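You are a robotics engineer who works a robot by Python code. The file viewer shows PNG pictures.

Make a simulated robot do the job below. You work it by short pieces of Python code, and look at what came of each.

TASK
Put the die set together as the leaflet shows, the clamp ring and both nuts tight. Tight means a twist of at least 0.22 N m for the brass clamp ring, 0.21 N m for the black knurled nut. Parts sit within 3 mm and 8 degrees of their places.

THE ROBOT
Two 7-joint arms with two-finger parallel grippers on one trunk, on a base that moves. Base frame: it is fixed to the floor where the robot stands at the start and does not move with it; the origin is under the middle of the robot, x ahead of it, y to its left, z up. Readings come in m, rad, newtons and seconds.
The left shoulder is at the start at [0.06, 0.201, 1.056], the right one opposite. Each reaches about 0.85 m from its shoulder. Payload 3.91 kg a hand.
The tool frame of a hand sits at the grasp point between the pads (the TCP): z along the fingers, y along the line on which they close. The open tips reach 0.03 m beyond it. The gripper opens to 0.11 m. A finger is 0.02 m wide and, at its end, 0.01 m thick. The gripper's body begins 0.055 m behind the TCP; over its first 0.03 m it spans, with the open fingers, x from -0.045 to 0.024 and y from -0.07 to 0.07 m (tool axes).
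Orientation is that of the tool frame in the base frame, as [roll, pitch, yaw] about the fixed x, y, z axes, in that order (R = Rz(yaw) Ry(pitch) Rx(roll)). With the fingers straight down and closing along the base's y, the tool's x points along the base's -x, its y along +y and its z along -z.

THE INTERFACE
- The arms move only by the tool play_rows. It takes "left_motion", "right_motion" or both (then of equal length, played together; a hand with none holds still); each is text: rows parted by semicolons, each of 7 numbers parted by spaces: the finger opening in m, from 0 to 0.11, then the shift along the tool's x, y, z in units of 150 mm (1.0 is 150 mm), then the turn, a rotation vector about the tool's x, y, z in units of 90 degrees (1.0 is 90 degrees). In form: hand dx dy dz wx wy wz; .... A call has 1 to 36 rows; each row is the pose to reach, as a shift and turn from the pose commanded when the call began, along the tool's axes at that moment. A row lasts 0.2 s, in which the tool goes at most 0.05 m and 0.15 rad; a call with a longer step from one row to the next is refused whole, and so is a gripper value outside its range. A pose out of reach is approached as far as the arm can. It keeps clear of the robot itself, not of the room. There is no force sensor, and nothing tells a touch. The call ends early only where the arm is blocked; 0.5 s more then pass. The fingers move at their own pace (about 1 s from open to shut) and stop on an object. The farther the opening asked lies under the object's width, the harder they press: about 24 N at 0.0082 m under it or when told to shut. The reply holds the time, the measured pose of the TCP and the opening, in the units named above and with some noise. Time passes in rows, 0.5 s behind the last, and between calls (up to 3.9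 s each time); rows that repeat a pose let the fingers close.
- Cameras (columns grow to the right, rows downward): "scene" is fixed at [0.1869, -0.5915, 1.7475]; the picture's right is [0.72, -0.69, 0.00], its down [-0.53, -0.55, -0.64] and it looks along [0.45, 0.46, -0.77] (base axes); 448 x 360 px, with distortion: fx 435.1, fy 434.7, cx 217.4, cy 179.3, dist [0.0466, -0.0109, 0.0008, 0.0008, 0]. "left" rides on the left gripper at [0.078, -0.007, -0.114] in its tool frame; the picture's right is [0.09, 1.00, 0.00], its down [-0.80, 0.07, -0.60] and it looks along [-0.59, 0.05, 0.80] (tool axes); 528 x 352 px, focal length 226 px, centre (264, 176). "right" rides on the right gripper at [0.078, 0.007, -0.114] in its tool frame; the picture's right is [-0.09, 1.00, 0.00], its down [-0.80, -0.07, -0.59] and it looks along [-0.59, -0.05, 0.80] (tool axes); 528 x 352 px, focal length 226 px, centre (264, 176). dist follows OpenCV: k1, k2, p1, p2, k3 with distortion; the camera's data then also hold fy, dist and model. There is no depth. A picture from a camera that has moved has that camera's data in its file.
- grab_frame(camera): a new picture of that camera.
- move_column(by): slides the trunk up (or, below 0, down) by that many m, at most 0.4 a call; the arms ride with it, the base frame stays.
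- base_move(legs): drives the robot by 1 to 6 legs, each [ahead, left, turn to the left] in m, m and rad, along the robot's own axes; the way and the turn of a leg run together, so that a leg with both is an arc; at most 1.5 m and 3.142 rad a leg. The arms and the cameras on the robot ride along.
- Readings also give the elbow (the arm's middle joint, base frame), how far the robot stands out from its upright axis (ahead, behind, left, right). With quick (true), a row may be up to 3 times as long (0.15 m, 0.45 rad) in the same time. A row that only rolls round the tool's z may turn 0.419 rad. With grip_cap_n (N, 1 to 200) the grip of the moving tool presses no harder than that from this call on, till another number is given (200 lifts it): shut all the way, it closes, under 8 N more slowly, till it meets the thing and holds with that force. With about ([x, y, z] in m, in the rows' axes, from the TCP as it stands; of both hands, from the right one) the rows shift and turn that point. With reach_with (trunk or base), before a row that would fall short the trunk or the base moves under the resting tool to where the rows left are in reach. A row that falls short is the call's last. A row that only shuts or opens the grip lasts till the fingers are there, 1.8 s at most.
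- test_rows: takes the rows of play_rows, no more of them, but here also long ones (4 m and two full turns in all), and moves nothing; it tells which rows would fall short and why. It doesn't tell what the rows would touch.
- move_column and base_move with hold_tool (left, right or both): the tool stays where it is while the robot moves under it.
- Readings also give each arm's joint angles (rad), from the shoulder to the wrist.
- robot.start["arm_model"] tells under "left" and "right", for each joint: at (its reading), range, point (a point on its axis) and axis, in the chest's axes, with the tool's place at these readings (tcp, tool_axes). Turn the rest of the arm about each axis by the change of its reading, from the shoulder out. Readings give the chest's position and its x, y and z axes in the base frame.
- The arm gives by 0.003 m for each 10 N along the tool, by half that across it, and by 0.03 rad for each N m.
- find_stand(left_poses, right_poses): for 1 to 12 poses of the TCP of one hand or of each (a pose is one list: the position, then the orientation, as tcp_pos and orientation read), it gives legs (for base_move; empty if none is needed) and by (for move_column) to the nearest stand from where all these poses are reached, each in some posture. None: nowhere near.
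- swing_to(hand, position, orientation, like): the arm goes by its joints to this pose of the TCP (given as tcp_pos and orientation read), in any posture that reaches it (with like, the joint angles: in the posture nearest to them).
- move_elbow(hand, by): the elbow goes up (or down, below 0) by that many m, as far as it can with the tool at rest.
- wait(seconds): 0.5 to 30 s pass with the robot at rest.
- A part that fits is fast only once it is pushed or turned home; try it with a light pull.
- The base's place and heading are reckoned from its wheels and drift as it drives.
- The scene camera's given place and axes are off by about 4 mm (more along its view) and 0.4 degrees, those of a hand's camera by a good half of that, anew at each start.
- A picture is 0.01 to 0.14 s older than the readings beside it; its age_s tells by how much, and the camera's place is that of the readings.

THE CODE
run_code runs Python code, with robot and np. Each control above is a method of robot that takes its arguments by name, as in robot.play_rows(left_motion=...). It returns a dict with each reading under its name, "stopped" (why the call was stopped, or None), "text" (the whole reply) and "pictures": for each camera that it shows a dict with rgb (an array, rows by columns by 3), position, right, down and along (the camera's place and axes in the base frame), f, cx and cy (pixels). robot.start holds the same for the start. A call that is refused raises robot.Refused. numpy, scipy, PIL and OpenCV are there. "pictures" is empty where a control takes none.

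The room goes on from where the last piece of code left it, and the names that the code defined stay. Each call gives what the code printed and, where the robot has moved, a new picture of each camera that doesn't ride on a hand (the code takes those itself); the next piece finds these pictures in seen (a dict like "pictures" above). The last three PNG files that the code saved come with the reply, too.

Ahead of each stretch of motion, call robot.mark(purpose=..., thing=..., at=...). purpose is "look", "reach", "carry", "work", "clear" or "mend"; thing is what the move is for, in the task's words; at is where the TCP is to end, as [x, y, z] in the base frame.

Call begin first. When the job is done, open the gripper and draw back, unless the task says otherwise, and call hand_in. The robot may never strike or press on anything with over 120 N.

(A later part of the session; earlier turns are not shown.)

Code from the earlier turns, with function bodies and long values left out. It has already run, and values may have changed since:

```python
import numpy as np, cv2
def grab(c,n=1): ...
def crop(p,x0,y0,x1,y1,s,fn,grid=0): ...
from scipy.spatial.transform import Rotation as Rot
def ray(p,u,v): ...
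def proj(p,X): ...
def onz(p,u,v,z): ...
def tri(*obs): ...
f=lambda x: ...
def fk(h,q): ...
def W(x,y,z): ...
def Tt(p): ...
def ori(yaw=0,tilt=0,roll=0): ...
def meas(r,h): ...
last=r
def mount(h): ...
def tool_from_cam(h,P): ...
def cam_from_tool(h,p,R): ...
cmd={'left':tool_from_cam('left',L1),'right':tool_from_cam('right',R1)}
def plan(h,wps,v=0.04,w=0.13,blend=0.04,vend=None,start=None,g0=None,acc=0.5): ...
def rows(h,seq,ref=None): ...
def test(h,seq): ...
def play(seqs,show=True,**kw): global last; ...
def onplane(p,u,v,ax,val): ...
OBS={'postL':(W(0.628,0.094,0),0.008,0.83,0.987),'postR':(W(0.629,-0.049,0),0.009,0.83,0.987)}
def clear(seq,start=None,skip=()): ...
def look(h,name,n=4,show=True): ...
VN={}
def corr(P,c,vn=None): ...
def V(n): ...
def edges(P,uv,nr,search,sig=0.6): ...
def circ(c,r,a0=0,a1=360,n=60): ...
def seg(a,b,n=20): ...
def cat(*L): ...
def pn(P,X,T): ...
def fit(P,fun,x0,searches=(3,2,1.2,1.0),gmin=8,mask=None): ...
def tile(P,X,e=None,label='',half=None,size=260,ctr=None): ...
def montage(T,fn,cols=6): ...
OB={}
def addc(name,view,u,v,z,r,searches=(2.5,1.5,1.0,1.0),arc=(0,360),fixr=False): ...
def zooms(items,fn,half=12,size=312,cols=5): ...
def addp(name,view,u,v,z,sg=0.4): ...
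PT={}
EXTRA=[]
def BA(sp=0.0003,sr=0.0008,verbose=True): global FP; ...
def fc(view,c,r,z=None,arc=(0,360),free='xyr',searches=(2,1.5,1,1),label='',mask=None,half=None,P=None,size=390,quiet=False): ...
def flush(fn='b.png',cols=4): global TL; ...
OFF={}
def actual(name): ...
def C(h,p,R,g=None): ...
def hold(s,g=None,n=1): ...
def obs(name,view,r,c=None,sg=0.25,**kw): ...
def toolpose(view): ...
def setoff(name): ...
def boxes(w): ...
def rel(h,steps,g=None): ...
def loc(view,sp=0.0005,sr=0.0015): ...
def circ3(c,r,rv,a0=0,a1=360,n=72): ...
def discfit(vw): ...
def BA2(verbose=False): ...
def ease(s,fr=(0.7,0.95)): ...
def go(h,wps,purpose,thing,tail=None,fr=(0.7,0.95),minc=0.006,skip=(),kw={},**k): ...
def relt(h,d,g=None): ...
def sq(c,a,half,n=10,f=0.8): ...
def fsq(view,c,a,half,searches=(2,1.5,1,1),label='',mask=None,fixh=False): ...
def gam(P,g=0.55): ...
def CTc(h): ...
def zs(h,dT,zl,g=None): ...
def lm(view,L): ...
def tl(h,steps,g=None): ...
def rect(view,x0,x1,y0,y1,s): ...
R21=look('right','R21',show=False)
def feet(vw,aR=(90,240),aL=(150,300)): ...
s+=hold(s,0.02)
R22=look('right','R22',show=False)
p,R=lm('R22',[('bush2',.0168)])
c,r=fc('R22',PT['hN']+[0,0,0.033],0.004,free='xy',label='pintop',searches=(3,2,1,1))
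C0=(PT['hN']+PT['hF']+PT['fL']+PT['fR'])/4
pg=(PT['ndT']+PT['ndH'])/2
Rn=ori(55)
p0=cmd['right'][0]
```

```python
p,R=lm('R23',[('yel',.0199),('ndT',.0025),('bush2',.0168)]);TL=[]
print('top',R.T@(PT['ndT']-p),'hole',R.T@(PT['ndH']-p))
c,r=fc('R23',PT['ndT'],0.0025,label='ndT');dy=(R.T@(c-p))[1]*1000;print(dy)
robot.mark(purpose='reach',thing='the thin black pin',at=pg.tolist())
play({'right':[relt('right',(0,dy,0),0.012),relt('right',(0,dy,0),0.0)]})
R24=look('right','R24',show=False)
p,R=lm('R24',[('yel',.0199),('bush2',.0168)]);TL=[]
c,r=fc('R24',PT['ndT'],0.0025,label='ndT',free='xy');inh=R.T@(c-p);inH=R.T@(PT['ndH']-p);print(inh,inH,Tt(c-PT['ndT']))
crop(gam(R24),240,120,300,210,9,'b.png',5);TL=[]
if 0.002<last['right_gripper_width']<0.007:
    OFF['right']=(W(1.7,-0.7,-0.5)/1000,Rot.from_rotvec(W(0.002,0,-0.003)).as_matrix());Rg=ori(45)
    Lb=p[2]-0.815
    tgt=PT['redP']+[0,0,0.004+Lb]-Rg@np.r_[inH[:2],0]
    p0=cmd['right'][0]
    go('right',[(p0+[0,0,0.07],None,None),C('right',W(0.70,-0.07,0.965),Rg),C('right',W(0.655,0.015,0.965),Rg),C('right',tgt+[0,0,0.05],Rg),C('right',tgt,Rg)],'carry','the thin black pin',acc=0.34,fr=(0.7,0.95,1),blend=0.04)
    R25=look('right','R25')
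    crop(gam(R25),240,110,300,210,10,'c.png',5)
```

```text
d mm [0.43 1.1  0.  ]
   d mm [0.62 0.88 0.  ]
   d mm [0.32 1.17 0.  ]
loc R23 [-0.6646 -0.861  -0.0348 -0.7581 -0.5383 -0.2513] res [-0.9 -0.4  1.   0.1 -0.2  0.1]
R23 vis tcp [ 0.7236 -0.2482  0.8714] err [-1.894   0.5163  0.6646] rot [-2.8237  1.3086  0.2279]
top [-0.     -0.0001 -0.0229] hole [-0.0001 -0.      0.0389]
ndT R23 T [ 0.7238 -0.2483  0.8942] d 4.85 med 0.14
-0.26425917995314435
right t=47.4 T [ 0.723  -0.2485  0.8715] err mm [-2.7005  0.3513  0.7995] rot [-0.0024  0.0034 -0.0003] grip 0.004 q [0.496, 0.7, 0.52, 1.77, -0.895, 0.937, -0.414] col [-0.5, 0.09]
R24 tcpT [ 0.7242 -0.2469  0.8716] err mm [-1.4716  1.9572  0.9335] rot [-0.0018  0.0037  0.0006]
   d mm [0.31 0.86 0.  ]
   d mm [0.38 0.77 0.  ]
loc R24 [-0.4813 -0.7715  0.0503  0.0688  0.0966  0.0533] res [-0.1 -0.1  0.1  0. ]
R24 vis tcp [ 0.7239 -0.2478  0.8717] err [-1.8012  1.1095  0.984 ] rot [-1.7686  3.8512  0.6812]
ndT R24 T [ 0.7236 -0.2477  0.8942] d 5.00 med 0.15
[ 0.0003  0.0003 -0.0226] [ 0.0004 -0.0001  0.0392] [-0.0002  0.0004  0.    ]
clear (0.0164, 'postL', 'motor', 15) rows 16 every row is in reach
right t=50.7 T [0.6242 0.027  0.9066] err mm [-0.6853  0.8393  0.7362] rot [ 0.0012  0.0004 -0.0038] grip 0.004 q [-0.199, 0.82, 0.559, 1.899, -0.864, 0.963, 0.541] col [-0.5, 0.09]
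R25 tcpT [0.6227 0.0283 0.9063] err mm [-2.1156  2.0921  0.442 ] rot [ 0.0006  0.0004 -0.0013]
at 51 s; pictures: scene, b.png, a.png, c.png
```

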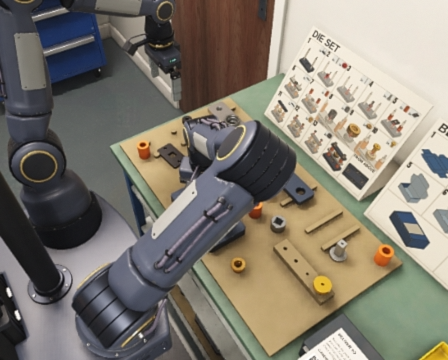

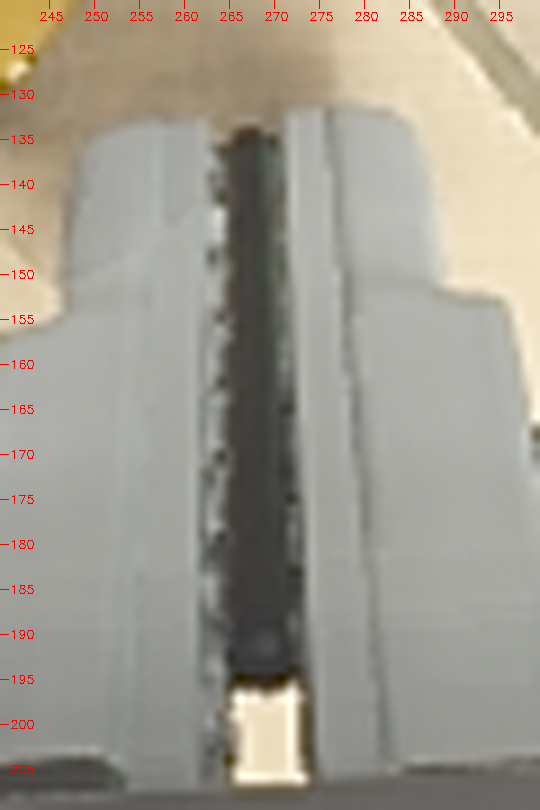

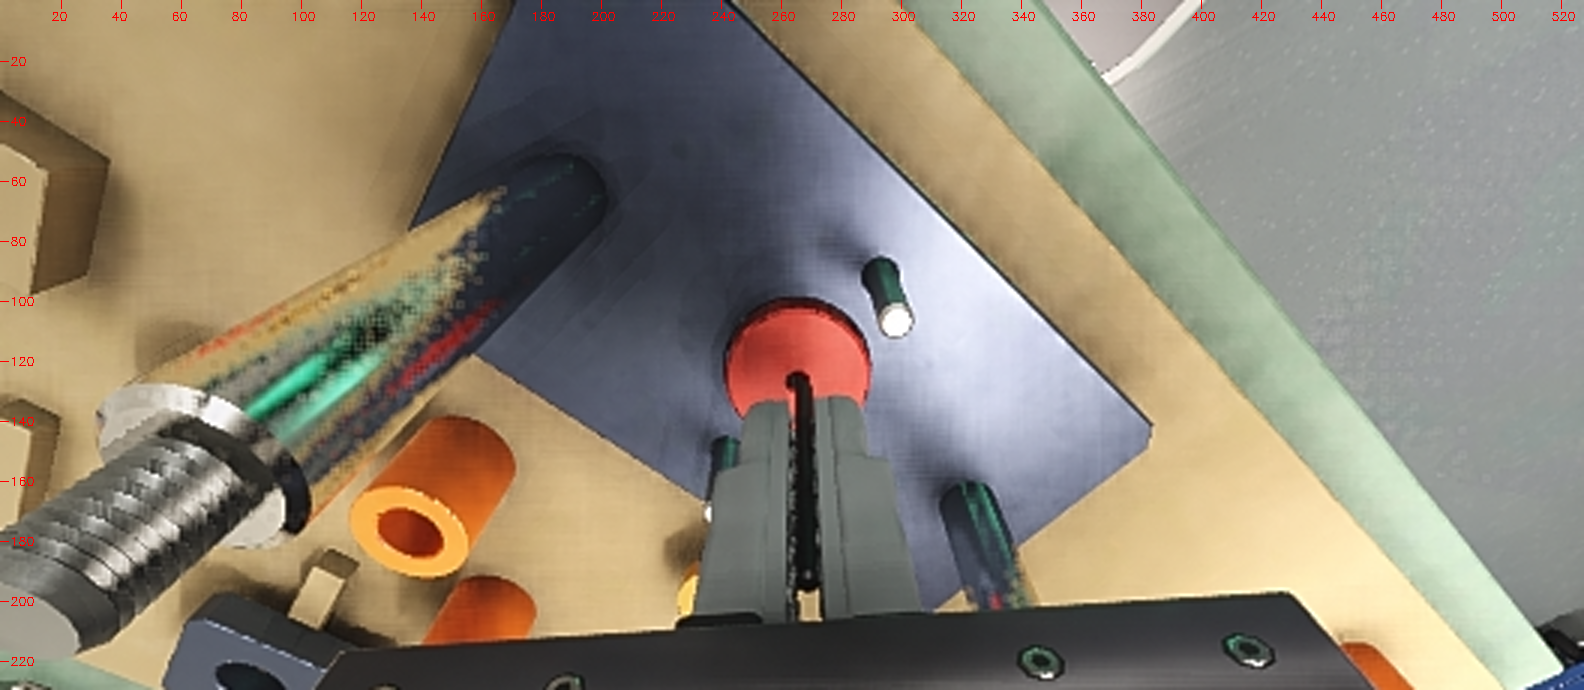

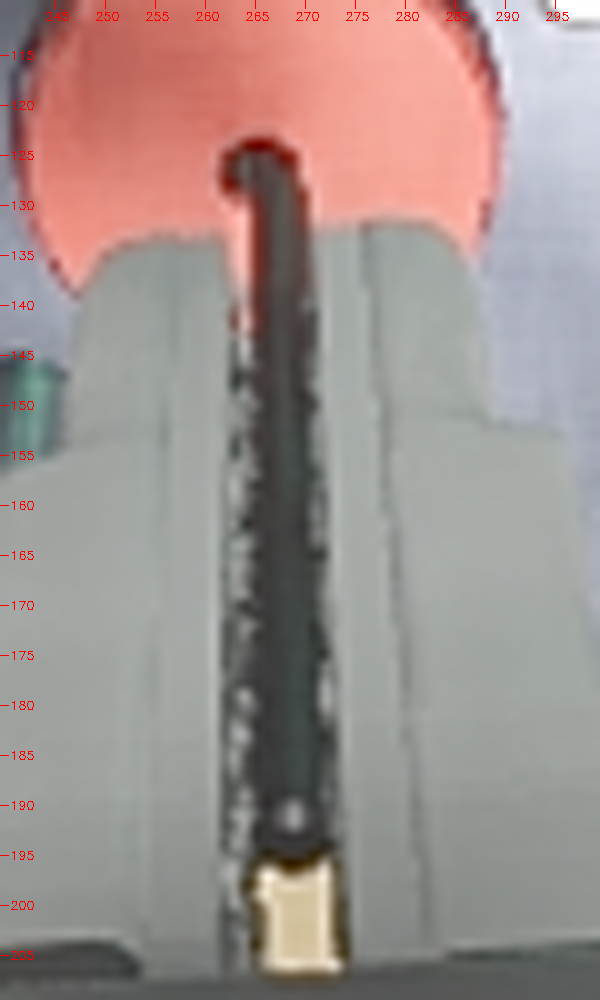

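```python
feet('R25',(70,230),(160,320));obs('redP','R25',0.0199,arc=(110,340),free='xy',sg=0.2,searches=(3,2,1,1))
p,R=lm('R25',[('or3',.0093)])
c,r=fc('R25',PT['redP'],0.003,arc=(190,340),free='xyr',label='redhole',searches=(1.5,1,1));print('hole in hand',R.T@(c-p),R.T@(PT['redP']-p))
c,r=fc('R13',PT['redP'],0.003,label='redhole');print(Tt(c-PT['redP'])*1000)
c,r=fc('R10',PT['redP'],0.003,label='redhole');print(Tt(c-PT['redP'])*1000)
c,r=fc('R25',PT['hN']+[0,0,0.033],0.004,label='pinN');print(Tt(c-PT['hN'])*1000)
flush()
K=CTc('right');print('top',onplane(K,268.6,192,2,-0.0226));print([ (z,proj(K,[0.0003+0.0025,0,z])[0]) for z in(0.05,0.054,0.058)])
crop(gam(R25,0.4),255,118,280,138,36,'c.png',5)
```

```text
d mm [-0.08  0.73  0.  ]
   d mm [-0.06  0.46  0.  ]
redP R25 T [0.6228 0.0274 0.8457] d 39.80 med 0.38
   d mm [-0.15  0.83  0.  ]
   d mm [-0.19  0.84  0.  ]
loc R25 [-0.0928 -0.7722  0.1629  0.1747 -0.0192 -0.0831] res [ 0.3  0.1  0.7  0.2 -0.7 -0.2 -0.2 -0.1]
R25 vis tcp [0.6228 0.0275 0.9065] err [-2.063   1.3161  0.6054] rot [ 0.7343  0.3929 -1.3888]
redhole R25 T [0.6238 0.0265 0.8457] d 6.69 med 0.09
hole in hand [ 0.0001 -0.0015  0.0608] [ 0.0006 -0.0009  0.0608]
redhole R13 T [0.6233 0.0265 0.8457] d 5.99 med 0.14
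[ 0.343  -0.0071  0.    ]
redhole R10 T [0.6236 0.0267 0.8457] d 6.39 med 0.19
[0.6279 0.1316 0.    ]
pinN R25 T [0.5894 0.0267 0.8704] d 7.32 med 0.19
[-0.5138  0.1386 33.    ]
top [ 0.001   0.     -0.0226]
[(0.05, array([267.1419, 129.4981])), (0.054, array([267.1021, 127.3297])), (0.058, array([267.0636, 125.2376]))]
at 51 s; pictures: b.png, c.png
```

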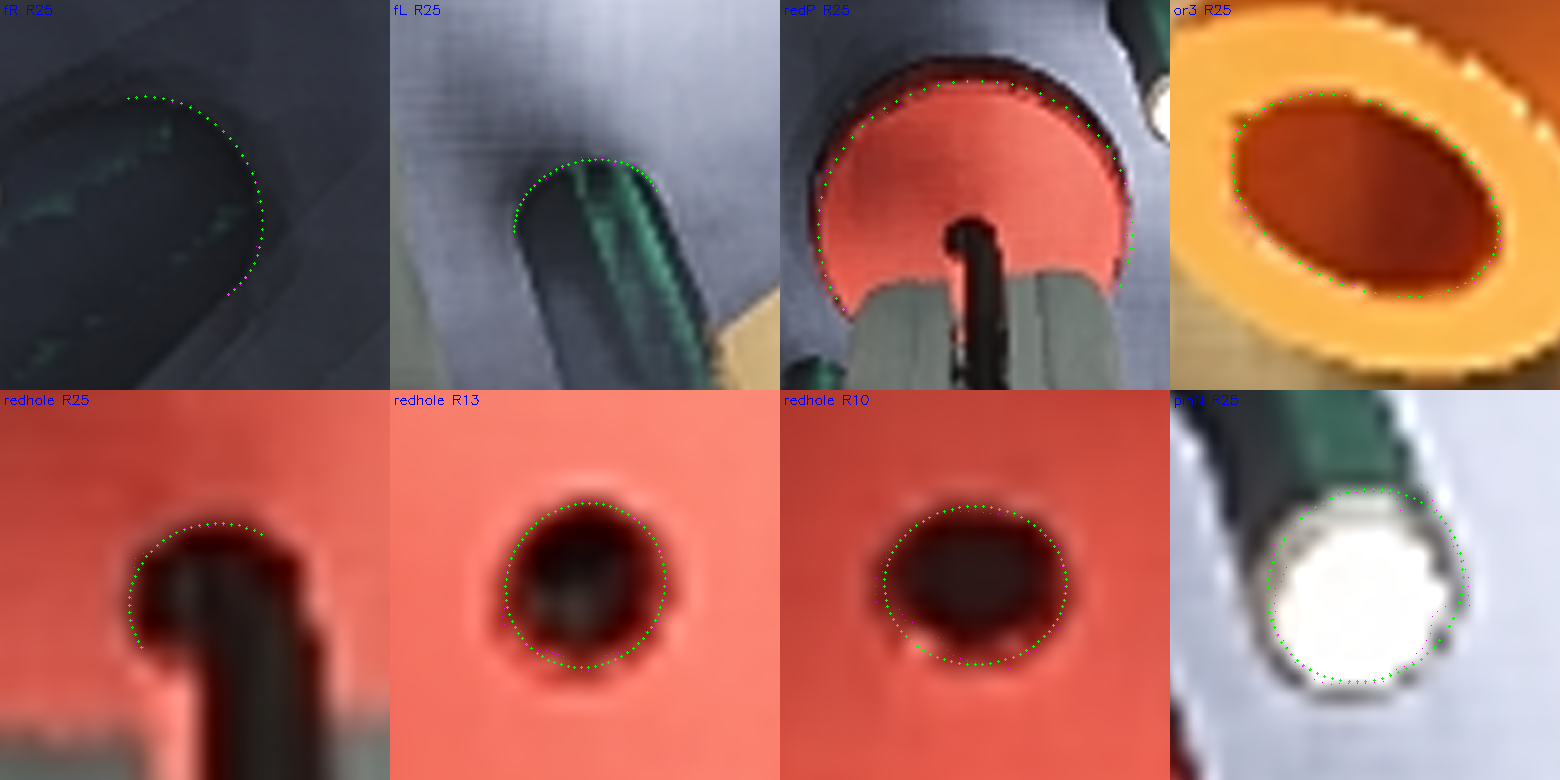

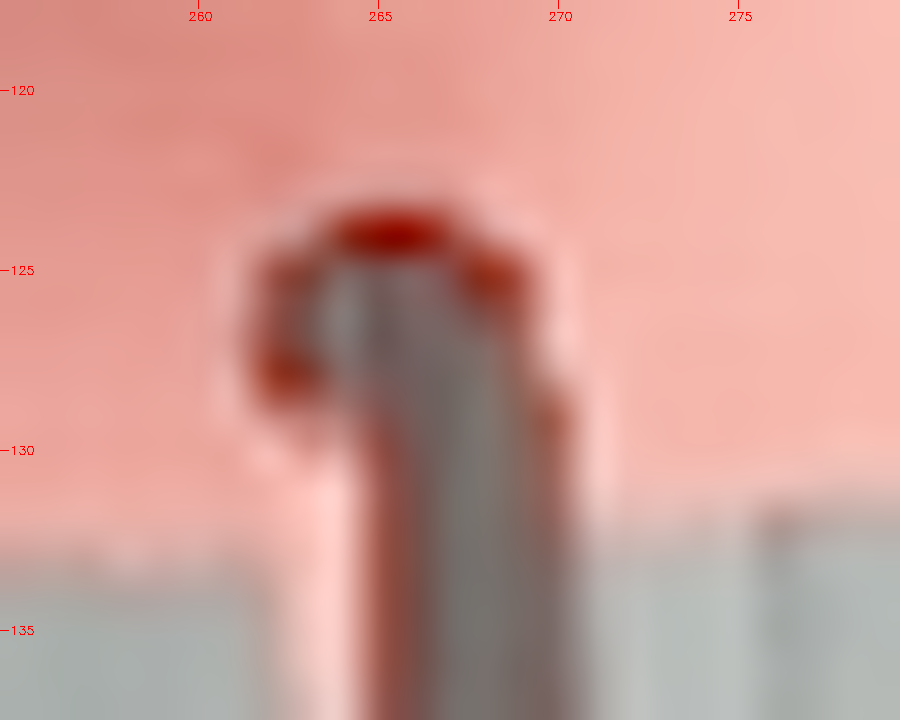

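```python
robot.mark(purpose='carry',thing='the thin black pin',at=(PT['redP']+[0,0,0.045]).tolist())
play({'right':tl('right',[(-0.2,-1.7,1.5),(-0.2,-1.7,4),(-0.2,-1.7,7),(-0.2,-1.7,9),(-0.2,-1.7,9.5)])}); R26=look('right','R26',show=False)
feet('R26',(70,230),(160,320));p,R=lm('R26',[('or3',.0093)]);TL=[]
print('hole in hand',R.T@(PT['redP']+W(0.0005,0,0)-p));crop(gam(R26),240,110,300,210,10,'c.png',5)
```

```text
right t=51.9 T [0.6244 0.0259 0.8968] err mm [-1.8212  0.8042  0.4383] rot [-0.0009  0.0011 -0.0008] grip 0.004 q [-0.197, 0.84, 0.541, 1.901, -0.881, 0.942, 0.545] col [-0.5, 0.09]
R26 tcpT [0.624  0.0271 0.8974] err mm [-2.1593  1.9997  1.0025] rot [0.0016 0.0003 0.0005]
   d mm [-0.68  0.95  0.  ]
   d mm [-0.75  0.94  0.  ]
   d mm [-0.67  1.04  0.  ]
loc R26 [ 0.4831 -1.0584  0.0285 -0.0866 -0.0741 -0.3669] res [-0.   0.1 -0.1  0.1 -0.2 -0.2]
R26 vis tcp [0.6247 0.0262 0.8974] err [-1.487   1.05    1.0308] rot [1.56   0.219  0.1098]
hole in hand [0.0007 0.001  0.0517]
at 52 s; pictures: scene, c.png
```

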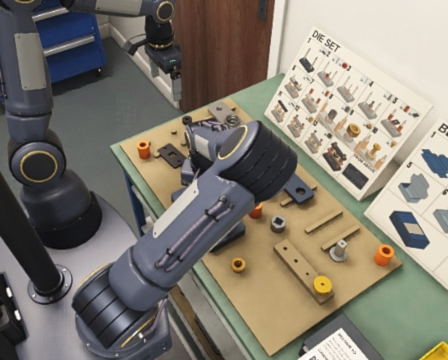

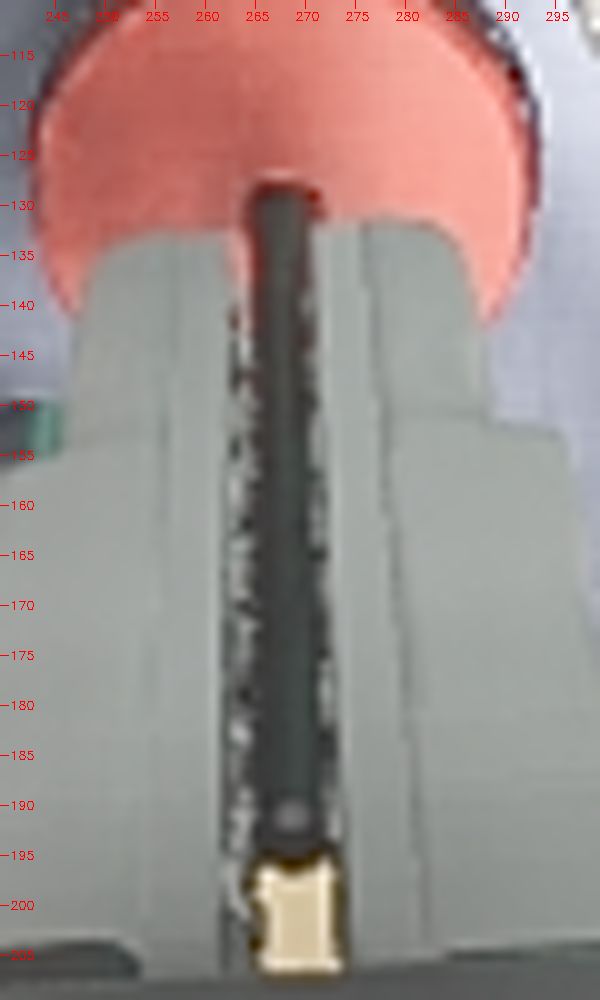

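```python
robot.mark(purpose='carry',thing='the thin black pin',at=(PT['redP']+[0,0,0.043]).tolist())
play({'right':tl('right',[(0.1,0.5,1.5),(0.1,0.5,4),(0.1,0.5,6.5),(0.1,0.5,7)])}); R27=look('right','R27',show=False)
feet('R27',(70,230),(160,320));p,R=lm('R27',[('or3',.0093)]);TL=[]
print('hole in hand',R.T@(PT['redP']+W(0.0005,0,0)-p));crop(gam(R27),240,110,300,210,10,'c.png',5)
```

```text
right t=52.9 T [0.6243 0.0264 0.8913] err mm [-1.4907  0.9974  1.9378] rot [-0.0009 -0.0003 -0.0018] grip 0.004 q [-0.201, 0.85, 0.531, 1.904, -0.895, 0.929, 0.555] col [-0.5, 0.09]
R27 tcpT [0.625  0.0264 0.8909] err mm [-0.7338  0.9711  1.4893] rot [ 0.     -0.0008 -0.001 ]
   d mm [0.65 0.2  0.  ]
   d mm [ 0.73 -0.14  0.  ]
   d mm [ 0.33 -0.01  0.  ]
loc R27 [-0.7767  0.0465  0.3113 -0.1175  0.0696  0.4956] res [-0.2 -0.3  0.1 -0.   0.3  0.3]
R27 vis tcp [0.6243 0.0263 0.8912] err [-1.5066  0.8719  1.8004] rot [-0.0932 -0.7712 -0.5077]
hole in hand [0.0005 0.0007 0.0455]
at 53 s; pictures: scene, c.png
```

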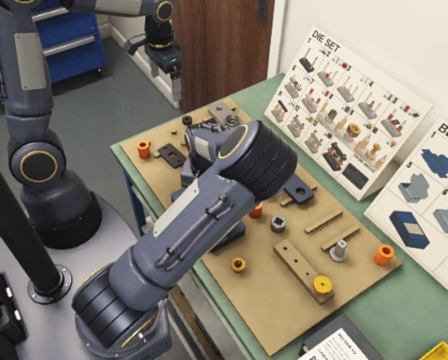

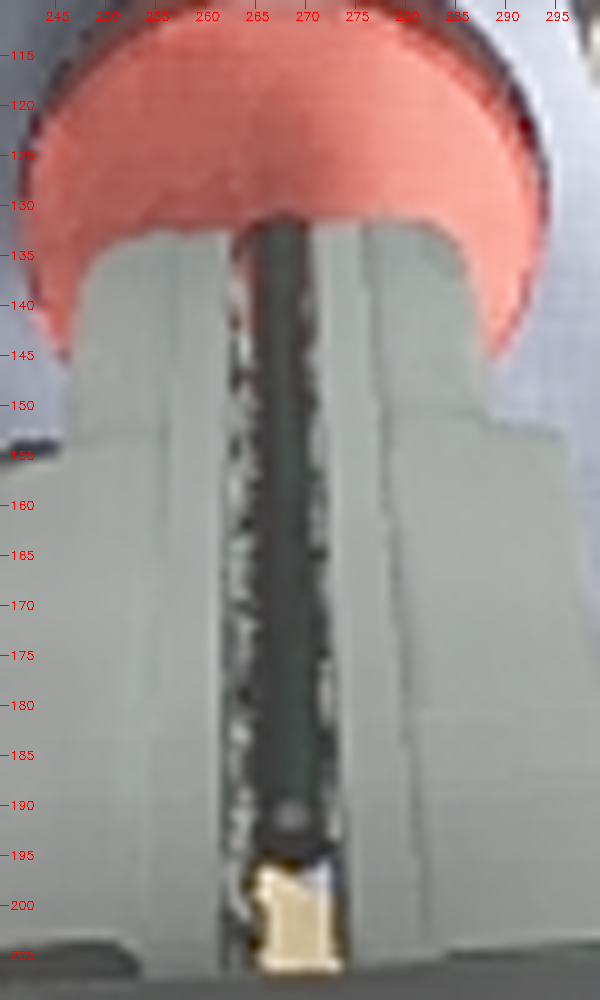

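```python
robot.mark(purpose='carry',thing='the thin black pin',at=(PT['redP']+[0,0,0.043]).tolist())
play({'right':tl('right',[(0.1,0.2,1.5),(0.1,0.2,3),(0.1,0.2,3)])}); R28=look('right','R28',show=False)
feet('R28',(70,230),(160,320));p,R=lm('R28',[('or3',.0093)]);TL=[]
print('hole in hand',R.T@(PT['redP']+W(0.0005,0,0)-p))
print('top',fc('R28',p+R@np.array([0.001,0,-0.0226]),0.0025,free='xy')[0]-(p+R@np.array([0.001,0,-0.0226])));TL=[]
```

```text
right t=53.6 T [0.624  0.0266 0.8912] err mm [-1.5125  1.0793  4.8376] rot [-0.001  -0.0061 -0.0018] grip 0.004 q [-0.204, 0.85, 0.529, 1.904, -0.897, 0.927, 0.56] col [-0.5, 0.09]
R28 tcpT [0.6247 0.0271 0.8921] err mm [-0.8875  1.5769  5.7187] rot [-0.0031 -0.0055 -0.0012]
   d mm [1.1  0.45 0.  ]
   d mm [1.05 1.13 0.  ]
   d mm [2.07 0.31 0.  ]
loc R28 [-0.8163 -0.3442 -0.9484  0.2641  0.5341  0.1361] res [-0.5 -0.3 -0.1  0.3  0.7 -0.2]
R28 vis tcp [0.6239 0.0266 0.8911] err [-1.6254  1.0867  4.7714] rot [-2.9013 -4.9407 -1.077 ]
hole in hand [0.0005 0.0005 0.0455]
 R28 T [0.6235 0.0268 0.9137] d 5.00 med 0.24
top [0.0006 0.0008 0.    ]
at 54 s; pictures: scene
```

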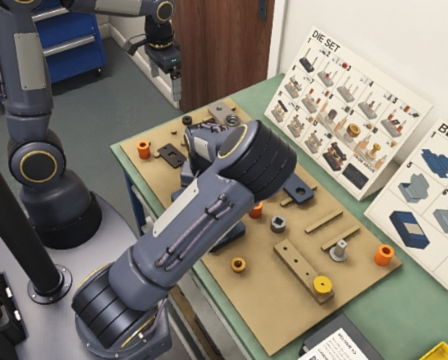

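```python
robot.mark(purpose='clear',thing='the thin black pin',at=(PT['redP']+[0,0,0.0455]).tolist())
s=tl('right',[(0,0.2,-3.8),(0,0.2,-4)]);s+=hold(s,0.018)
play({'right':s}); R29=look('right','R29',show=False)
feet('R29',(70,230),(160,320));p,R=lm('R29',[('or3',.0093)])
c,r=fc('R29',np.r_[(PT['redP']+W(0.0005,0,0))[:2],0.9137],0.00245,free='xy',label='ndP',searches=(3,2,1,1));print(Tt(c-PT['redP'])*1000);PT['ndP']=c;OB[('ndP','R29')]=(proj(V('R29'),c)[0],None,c[2])
c,r=fc('R29',PT['redP'],0.0032,arc=(110,340),label='hole');print(Tt(c-PT['redP'])*1000)
a=onz(V('R4'),101.5,180.5,0.8666);b=onz(V('R4'),119.5,187.7,0.8666);d=Tt(b-a);an=np.degrees(np.arctan2(d[1],d[0]));print(an,np.linalg.norm(d))
fsq('R4',PT['pun'],an,0.0086,label='pun');fsq('L1',PT['pun'],an,0.0086,label='pun');fsq('S0',PT['pun'],an,0.0086,label='pun',searches=(1,1))
flush();crop(gam(R29),240,110,300,210,10,'c.png',5)
```

```text
right t=54.7 T [0.624  0.027  0.8896] err mm [-1.4459  1.3385 -0.7627] rot [-0.0017 -0.0011 -0.0018] grip 0.0181 q [-0.206, 0.852, 0.527, 1.904, -0.895, 0.929, 0.559] col [-0.5, 0.09]
R29 tcpT [0.6231 0.0269 0.8903] err mm [-2.357   1.2931 -0.0395] rot [-0.0028 -0.0011 -0.0007]
   d mm [-0.58 -0.    0.  ]
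   d mm [-0.57 -0.23  0.  ]
   d mm [-0.7   0.08  0.  ]
loc R29 [ 0.4612 -0.0792  0.2427  0.0759 -0.0605 -0.1623] res [ 0.   0.2  0.1  0.1 -0.2 -0.2]
R29 vis tcp [0.6235 0.0269 0.8906] err [-1.8888  1.3012  0.2033] rot [-2.7498 -1.1178 -0.8983]
ndP R29 T [0.6246 0.0271 0.9137] d 4.90 med 0.17
[ 1.6392  0.5317 68.0207]
hole R29 T [0.624  0.0263 0.8457] d 6.93 med 0.11
[ 1.0439 -0.2259  0.    ]
97.1097144471535 0.01762270052925612
pun R4 [ 0.8257 -0.2438  0.8667] ang 99.2 side 17.90 med 0.34
pun L1 [ 0.8262 -0.2438  0.8667] ang 97.6 side 19.10 med 0.13
pun S0 [ 0.8263 -0.2443  0.8667] ang 100.0 side 17.43 med 0.19
at 55 s; pictures: scene, b.png, c.png
```

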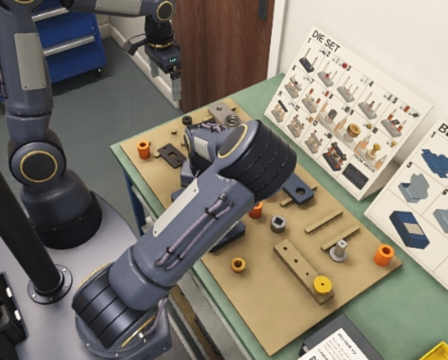

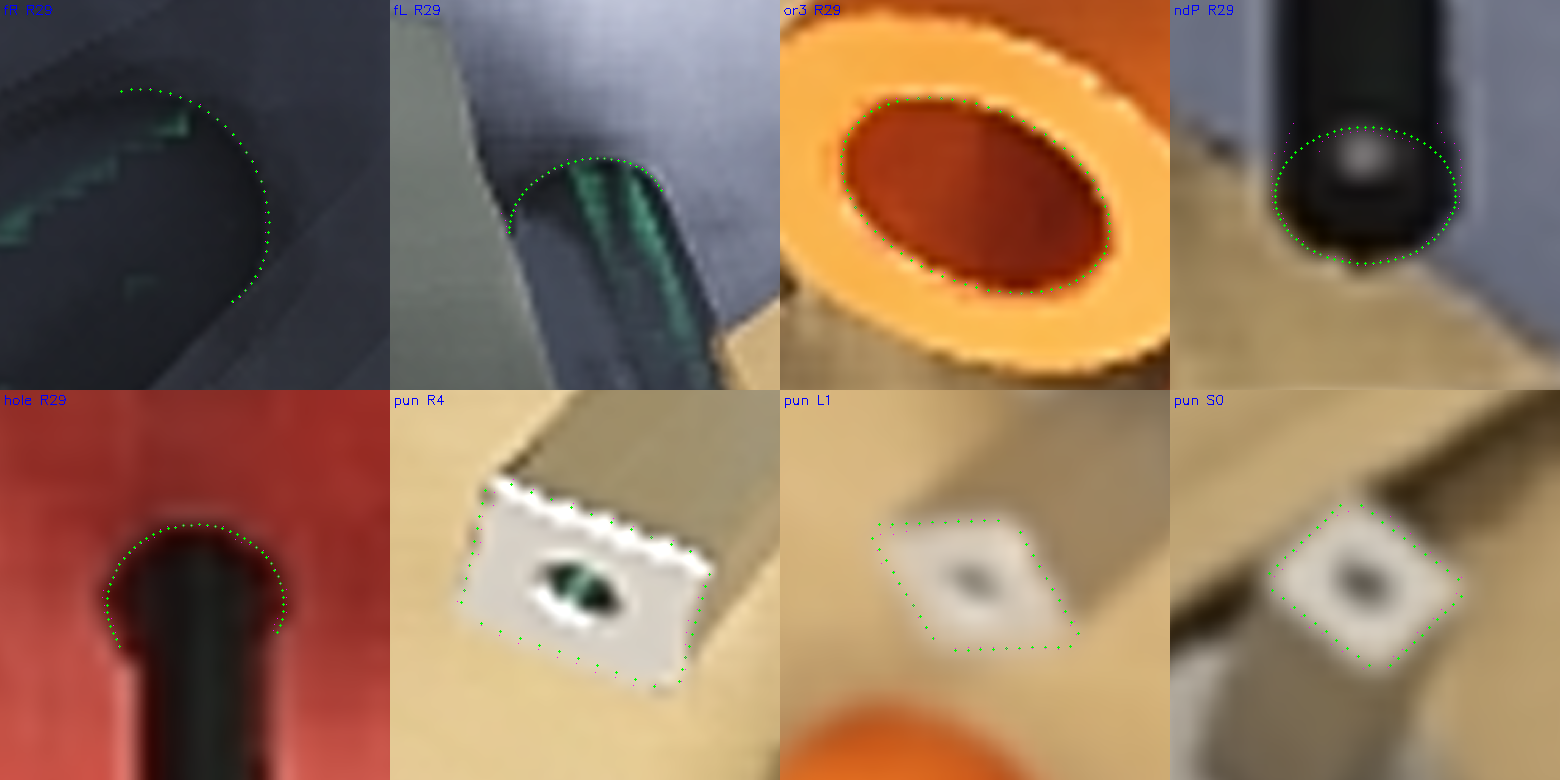

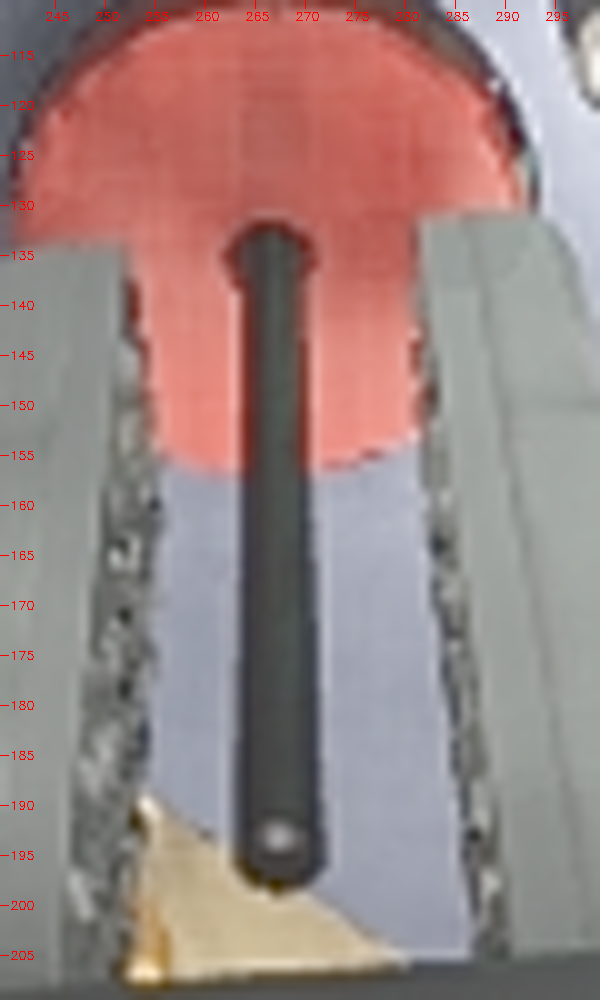

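```python
OBS['needle']=(PT['ndP'],0.0025,0.845,0.914)
OFF['right']=(W(1.9,-0.6,-0.8)/1000,Rot.from_rotvec(W(0.0,-0.002,-0.002)).as_matrix())
pg=PT['pun']+[0,0,0.008];Rp=ori(9)
p0=cmd['right'][0]
go('right',[(p0+[0,0,0.095],None,0.02),C('right',W(0.72,-0.03,0.975),ori(35),0.03),C('right',pg+[0,0,0.06],Rp,0.036),C('right',pg,Rp,0.036)],'reach','the square post',blend=0.04,minc=0.004)
R30=look('right','R30')
```

```text
clear (0.0051, 'needle', 'f1', 0) rows 16 every row is in reach
right t=58.7 T [ 0.8261 -0.2437  0.8735] err mm [-1.7293  1.0231 -0.4022] rot [-0.002   0.0047  0.0033] grip 0.0362 q [0.312, 0.892, 0.391, 1.326, -0.759, 1.08, 0.197] col [-0.5, 0.09]
R30 tcpT [ 0.8254 -0.2438  0.8751] err mm [-2.4383  0.9201  1.1507] rot [-0.0034  0.0037  0.0013]
at 59 s; pictures: scene, a.png
```

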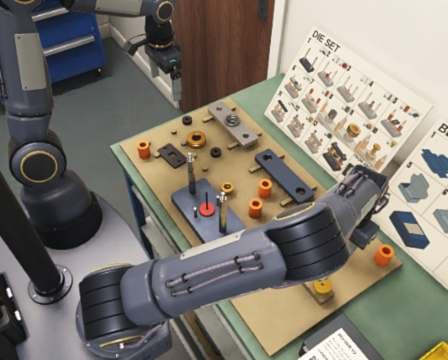

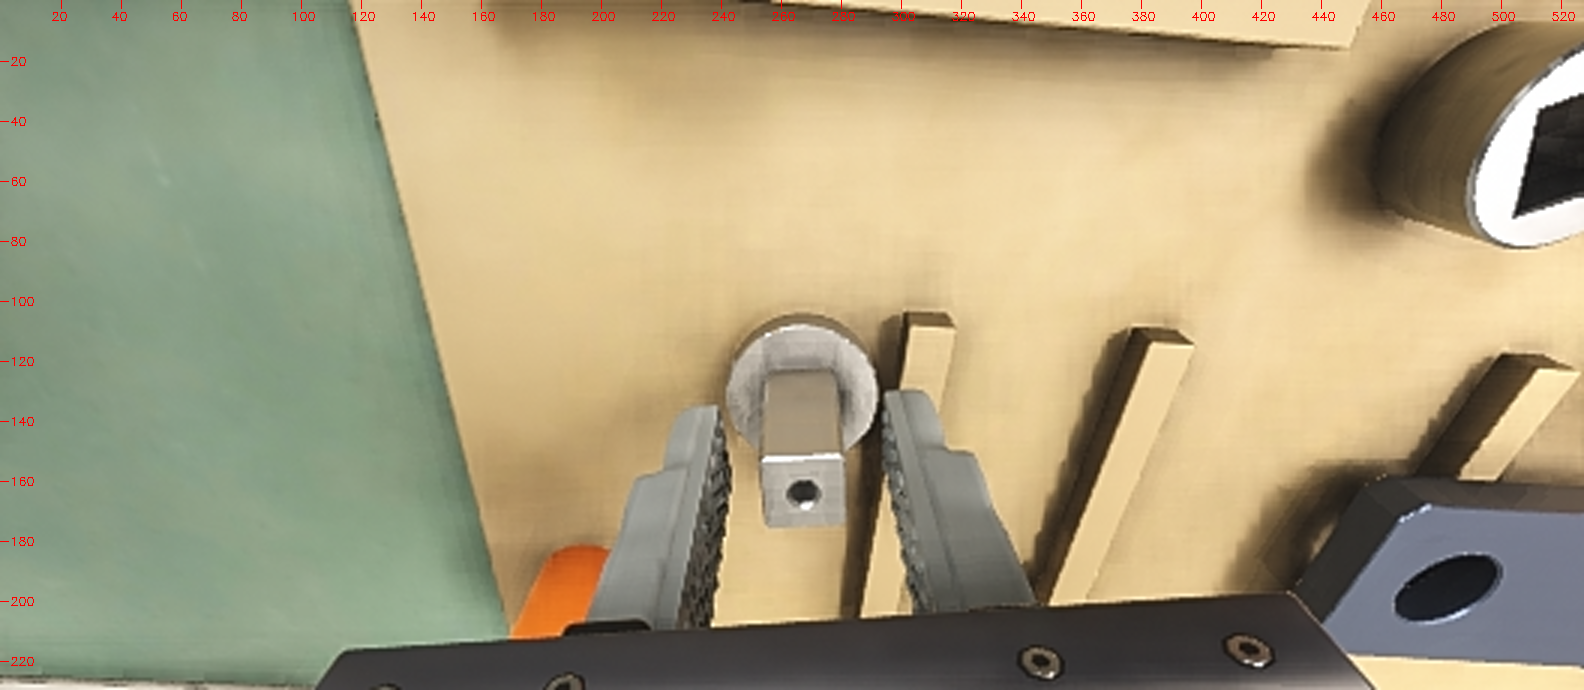

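```python
cc,an,hh=fsq('R30',PT['pun'],9,0.009,label='pun',searches=(3,2,1,1));OB[('pun','R30')]=(proj(V('R30'),cc)[0],None,cc[2])
obs('blR','R30',0.0127,searches=(3,2,1,1));obs('col','R30',0.0175,arc=(-100,70),free='xy',searches=(3,2,1,1),sg=0.6)
BA2();p,R=toolpose('R30');print(VN['R30']*1000,Tt(PT['pun']))
cc,an,hh=fsq('R30',PT['pun'],9,0.009,label='pun');print('top in hand',R.T@(cc-p))
c,r=fc('R30',PT['pun'],0.0035,label='bore');print(R.T@(c-p))
c,r=fc('R30',PT['pun'],0.02,z=0.82,arc=(80,300),free='zr',label='flange');print(R.T@(c-p))
c,r=fc('R30',PT['pun'],r,z=0.812,arc=(140,240),free='z',label='flangebot',half=30);print(R.T@(c-p))
print('tool yaw',np.degrees(np.arctan2(*Tt(-R[:,0])[[1,0]])))
flush()
```

```text
pun R30 [ 0.8269 -0.2443  0.8667] ang 7.8 side 18.22 med 0.14
blR R30 T [ 0.8648 -0.0557  0.84  ] d 25.52 med 0.15
   d mm [1.07 0.97 0.  ]
col R30 T [ 0.7559 -0.1001  0.8397] d 35.00 med 0.18
   d mm [1.18 1.1  0.  ]
cost 50.60305436758736 n 298 FP [0.03   0.0099 0.0012]
left [ 1.1383  1.205  -2.7749 -0.2014  0.6326 -0.0334] sd [0.3586 0.4902 0.7256 2.1773 1.7422 1.3704]
right [-1.9895 -0.908   0.2294 -2.7089 -3.852  -1.0776] sd [0.2144 0.4402 0.7302 2.0311 1.1209 1.0149]
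scene [-6.9443  1.7135  6.2367  1.3775 -3.2105 -1.5243] sd [2.897  3.2097 1.6827 2.7531 2.5165 1.6423]
big {}
[-0.4753  0.2175 -0.344  -0.34   -0.0079  0.374 ] [ 0.8261 -0.2441  0.8669]
pun R30 [ 0.826  -0.2442  0.8669] ang 7.8 side 18.17 med 0.14
top in hand [-0.0011 -0.0007  0.0078]
bore R30 T [ 0.8259 -0.2441  0.8669] d 6.08 med 0.17
[-0.001  -0.0005  0.0078]
flange R30 T [ 0.8261 -0.2441  0.822 ] d 40.27 med 0.20
[-0.0012 -0.0005  0.0527]
flangebot R30 T [ 0.8261 -0.2441  0.813 ] d 40.27 med 0.13
[-0.0012 -0.0004  0.0617]
tool yaw 8.983291857072413
at 59 s; pictures: b.png
```

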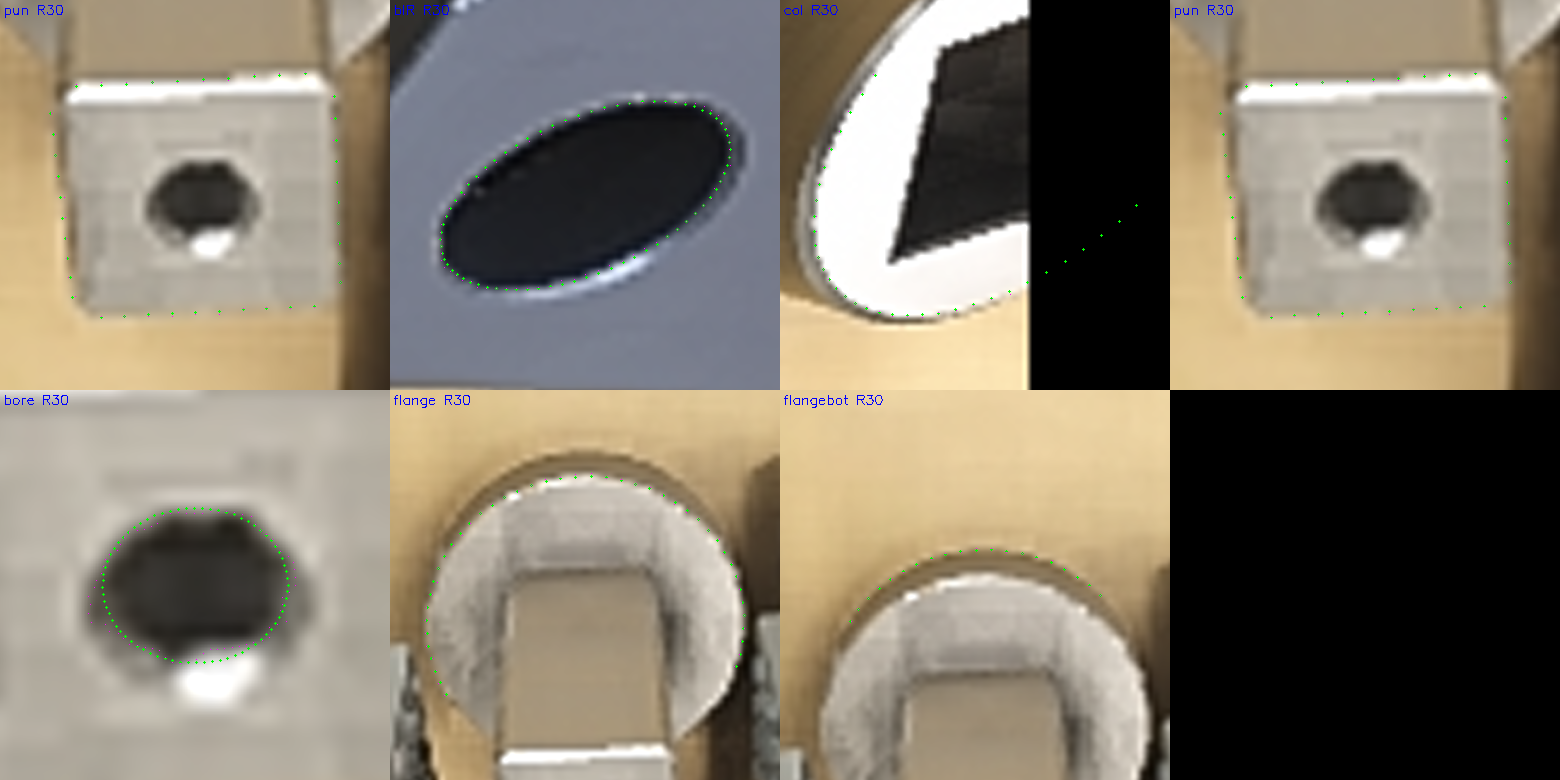

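```python
robot.mark(purpose='reach',thing='the square post',at=pg.tolist())
a=relt('right',(-0.8,-0.5,0),0.028);Rr=Rot.from_euler('z',np.radians(-1.2)).as_matrix()@a[1]
play({'right':[(a[0],Rr,0.028),(a[0],Rr,0.0)]})
R31=look('right','R31',show=False)
p,R=lm('R31',[('blR',.0127)]);TL=[]
def postfit(vw,c0):
    P=V(vw);p,R=toolpose(vw);K=dict(CTc('right'));K['rgb']=P['rgb']
    def circT(c,r,a0,a1,n):
        a=np.radians(np.linspace(a0,a1,n));return np.array(c)+r*np.c_[np.cos(a),np.sin(a),0*a],np.c_[-np.sin(a),np.cos(a),0*a]
    def f1(x):
        L=[]
        for k in range(4):
            an=x[2]*100+k*np.pi/2;u=np.array([np.cos(an),np.sin(an),0]);v=np.array([-np.sin(an),np.cos(an),0]);c=np.array([x[0],x[1],c0[2]])
            if k in(0,2): L.append(seg(c+.0091*u-.007*v,c+.0091*u+.007*v,12))
        return cat(*L,circT([x[0],x[1],c0[2]],0.0035,0,360,24))
    x,m,e=fit(K,f1,[c0[0],c0[1],0],(2,1,1));TL.append(tile(K,f1(x)[0],e,'top',size=390))
    f2=lambda y:cat(circT([y[0],y[1],c0[2]+0.045],0.0201,-80,80,30),circT([y[0],y[1],c0[2]+0.0539],0.0201,-45,45,16))
    y,m2,e=fit(K,f2,c0[:2],(2,1,1));TL.append(tile(K,f2(y)[0],e,'fl',size=390))
    print(vw,'top',x[:2]*1000,np.degrees(x[2]*100),'flange',y*1000,m,m2);return x,y
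inh=R.T@(PT['pun']-p);print(inh);postfit('R31',inh)
if 0.015<last['right_gripper_width']<0.02:
    OFF['right']=(W(1.8,-0.9,-0.5)/1000,Rot.from_rotvec(W(0.001,-0.001,-0.001)).as_matrix());Rg=ori(0)
    tgt=PT['ndP']+W(0.034,0,0.010+0.0617)
    p0=cmd['right'][0]
    go('right',[(p0+[0,0,0.05],None,None),C('right',W(0.74,-0.03,0.98),ori(2)),C('right',tgt+W(0.03,0,0),Rg),C('right',tgt,Rg)],'carry','the square post',acc=0.34,fr=(0.7,0.95,1),blend=0.05)
    R32=look('right','R32');postfit('R32',inh)
flush()
```

```text
right t=59.6 T [ 0.8272 -0.2442  0.8753] err mm [-1.4842  0.8917  1.396 ] rot [-0.0031  0.0056  0.0063] grip 0.018 q [0.311, 0.895, 0.389, 1.316, -0.756, 1.086, 0.208] col [-0.5, 0.09]
R31 tcpT [ 0.8278 -0.2439  0.8737] err mm [-0.8771  1.1296 -0.226 ] rot [-0.001   0.0048  0.0057]
   d mm [ 0.27 -1.07  0.  ]
loc R31 [-0.353   0.6313  0.307   0.2541 -0.0351  0.3579] res [ 0.2 -0.1]
R31 vis tcp [ 0.8274 -0.2434  0.874 ] err [-1.3423  1.6844  0.0817] rot [-0.7793  4.8053  6.0085]
[ 0.0014 -0.0006  0.0071]
R31 top [1.3926 0.1292] 0.9601050076975264 flange [1.0582 0.1145] 0.24294209960050717 0.12936864417806476
clear (0.0456, 'postR', 'body', 14) rows 15 every row is in reach
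right t=62.7 T [0.6588 0.0279 0.9848] err mm [-1.6115  1.5368 -0.1   ] rot [0.0026 0.001  0.0024] grip 0.0179 q [-0.272, 0.693, 0.496, 1.712, -0.637, 1.138, 1.079] col [-0.5, 0.09]
R32 tcpT [0.6581 0.028  0.9853] err mm [-2.3376  1.7111  0.354 ] rot [0.0023 0.0013 0.003 ]
R32 top [1.2904 0.1055] 1.1545556928965508 flange [1.0156 0.0609] 0.3094927121521076 0.21432106848638335
at 63 s; pictures: scene, a.png, b.png
```

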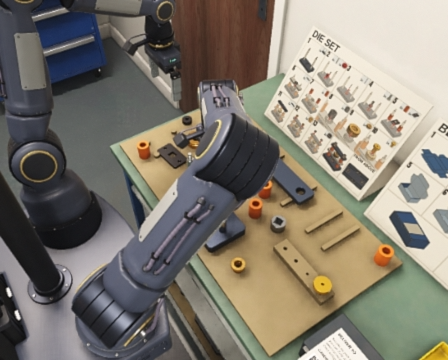

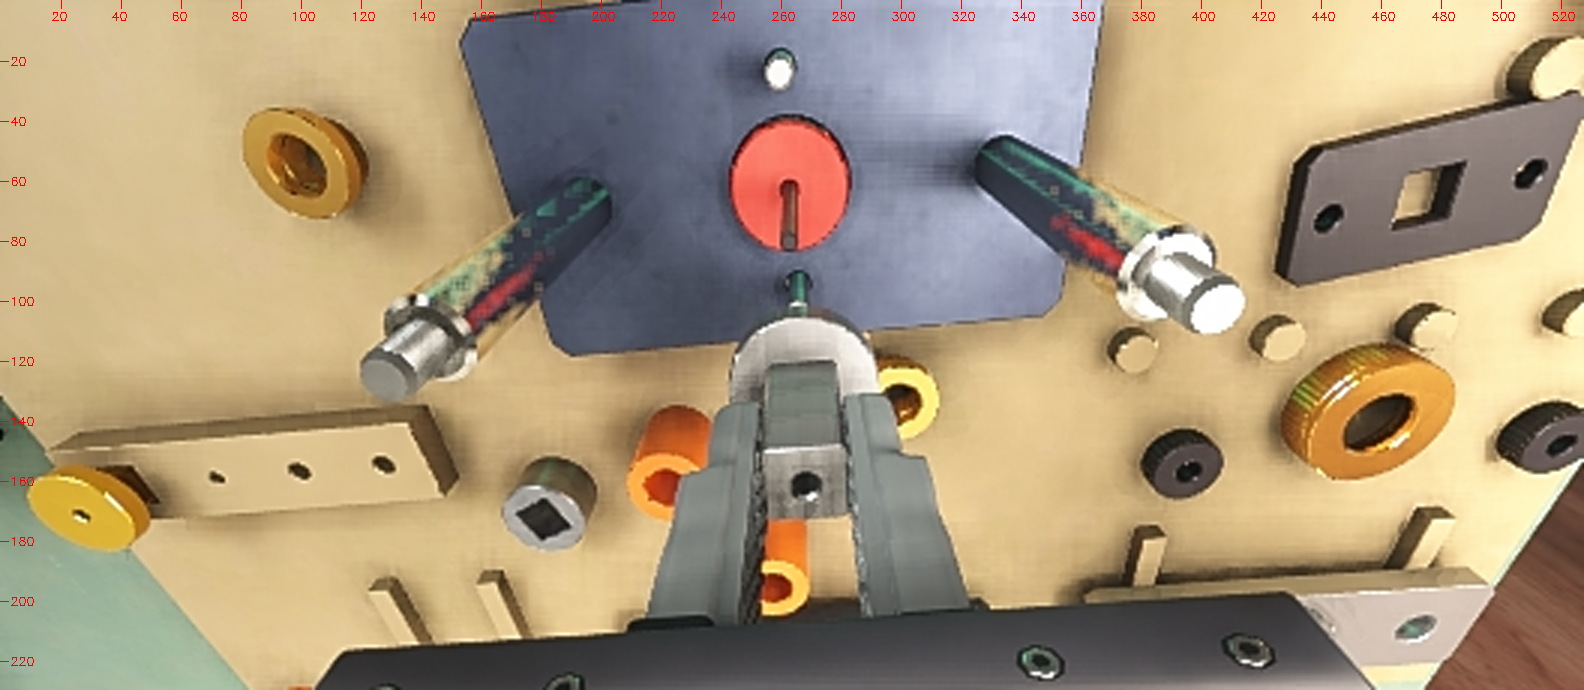

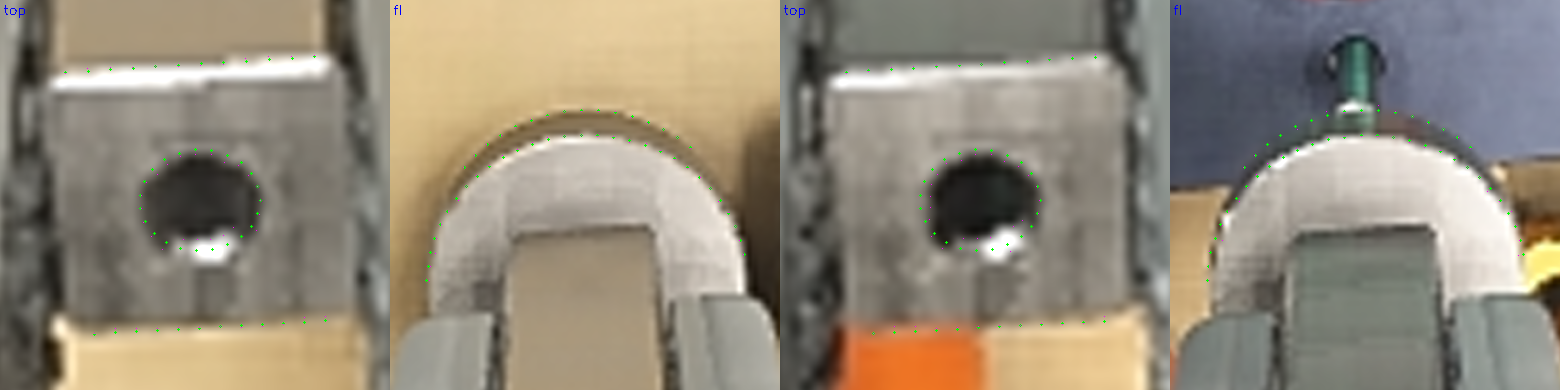

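```python
feet('R32',(60,230),(130,320));TL=[]
p,R=lm('R32',[('bush2',.0168),('yel',.0199),('redP',.0199),('stL',.0048),('stR',.0048),('ring',.0142),('grR',.0093)])
cc,an,hh=fsq('R32',PT['col'],24.7,0.0091,label='col');OB[('col','R32')]=(proj(V('R32'),cc)[0],None,cc[2])
obs('ndP','R32',0.00245,free='xy',searches=(2,1,1))
PT['poL']=W(0.6242,0.0986,0.985);PT['poR']=W(0.624,-0.0454,0.985)
for k in list(OB):
    if k[0] in('poL','poR'): OB.pop(k)
obs('poL','R32',0.0042,searches=(3,2,1,1));obs('poR','R32',0.0042,searches=(3,2,1,1))
PT['nut2']=onz(V('R32'),395.5,156,0.8265);obs('nut2','R32',0.0152)
flush()
```

```text
d mm [-0.56  0.4   0.  ]
   d mm [-0.45  0.99  0.  ]
   d mm [-0.67  0.09  0.  ]
   d mm [-0.37  0.09  0.  ]
   d mm [0.5  0.65 0.  ]
   d mm [-0.19  1.87  0.  ]
   d mm [-0.36  1.21  0.  ]
   d mm [-1.05  0.76  0.  ]
numpy/_core/fromnumeric.py:3860: RuntimeWarning: Mean of empty slice.
  return _methods._mean(a, axis=axis, dtype=dtype,
numpy/_core/_methods.py:144: RuntimeWarning: invalid value encountered in scalar divide
  ret = ret.dtype.type(ret / rcount)
   d mm [0. 0. 0.]
loc R32 [ 0.1876 -0.6095 -0.7348 -0.8832 -1.8474  0.3306] res [ 0.2  0.3 -0.5  0.2  0.4  0.4 -0.3 -0.1 -0.4 -4.  -1.1 -0.4  0.1  0.2  0.3  2.5  2.1 -0.2]
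R32 vis tcp [0.6584 0.0275 0.9845] err [-2.0417  1.1476 -0.3803] rot [ 1.8171 -0.6776  3.2852]
col R32 [ 0.7548 -0.1012  0.8401] ang 22.8 side 18.69 med 0.11
ndP R32 T [0.624  0.0268 0.9137] d 4.90 med 0.20
   d mm [-0.58 -0.46  0.  ]
poL R32 T [0.6237 0.0991 0.985 ] d 8.23 med 0.14
   d mm [-0.49  0.46  0.  ]
poR R32 T [ 0.6237 -0.0453  0.985 ] d 7.97 med 0.15
   d mm [-0.28  0.11  0.  ]
nut2 R32 T [0.763  0.201  0.8265] d 31.25 med 0.15
   d mm [1.19 0.33 0.  ]
at 63 s; pictures: b.png
```

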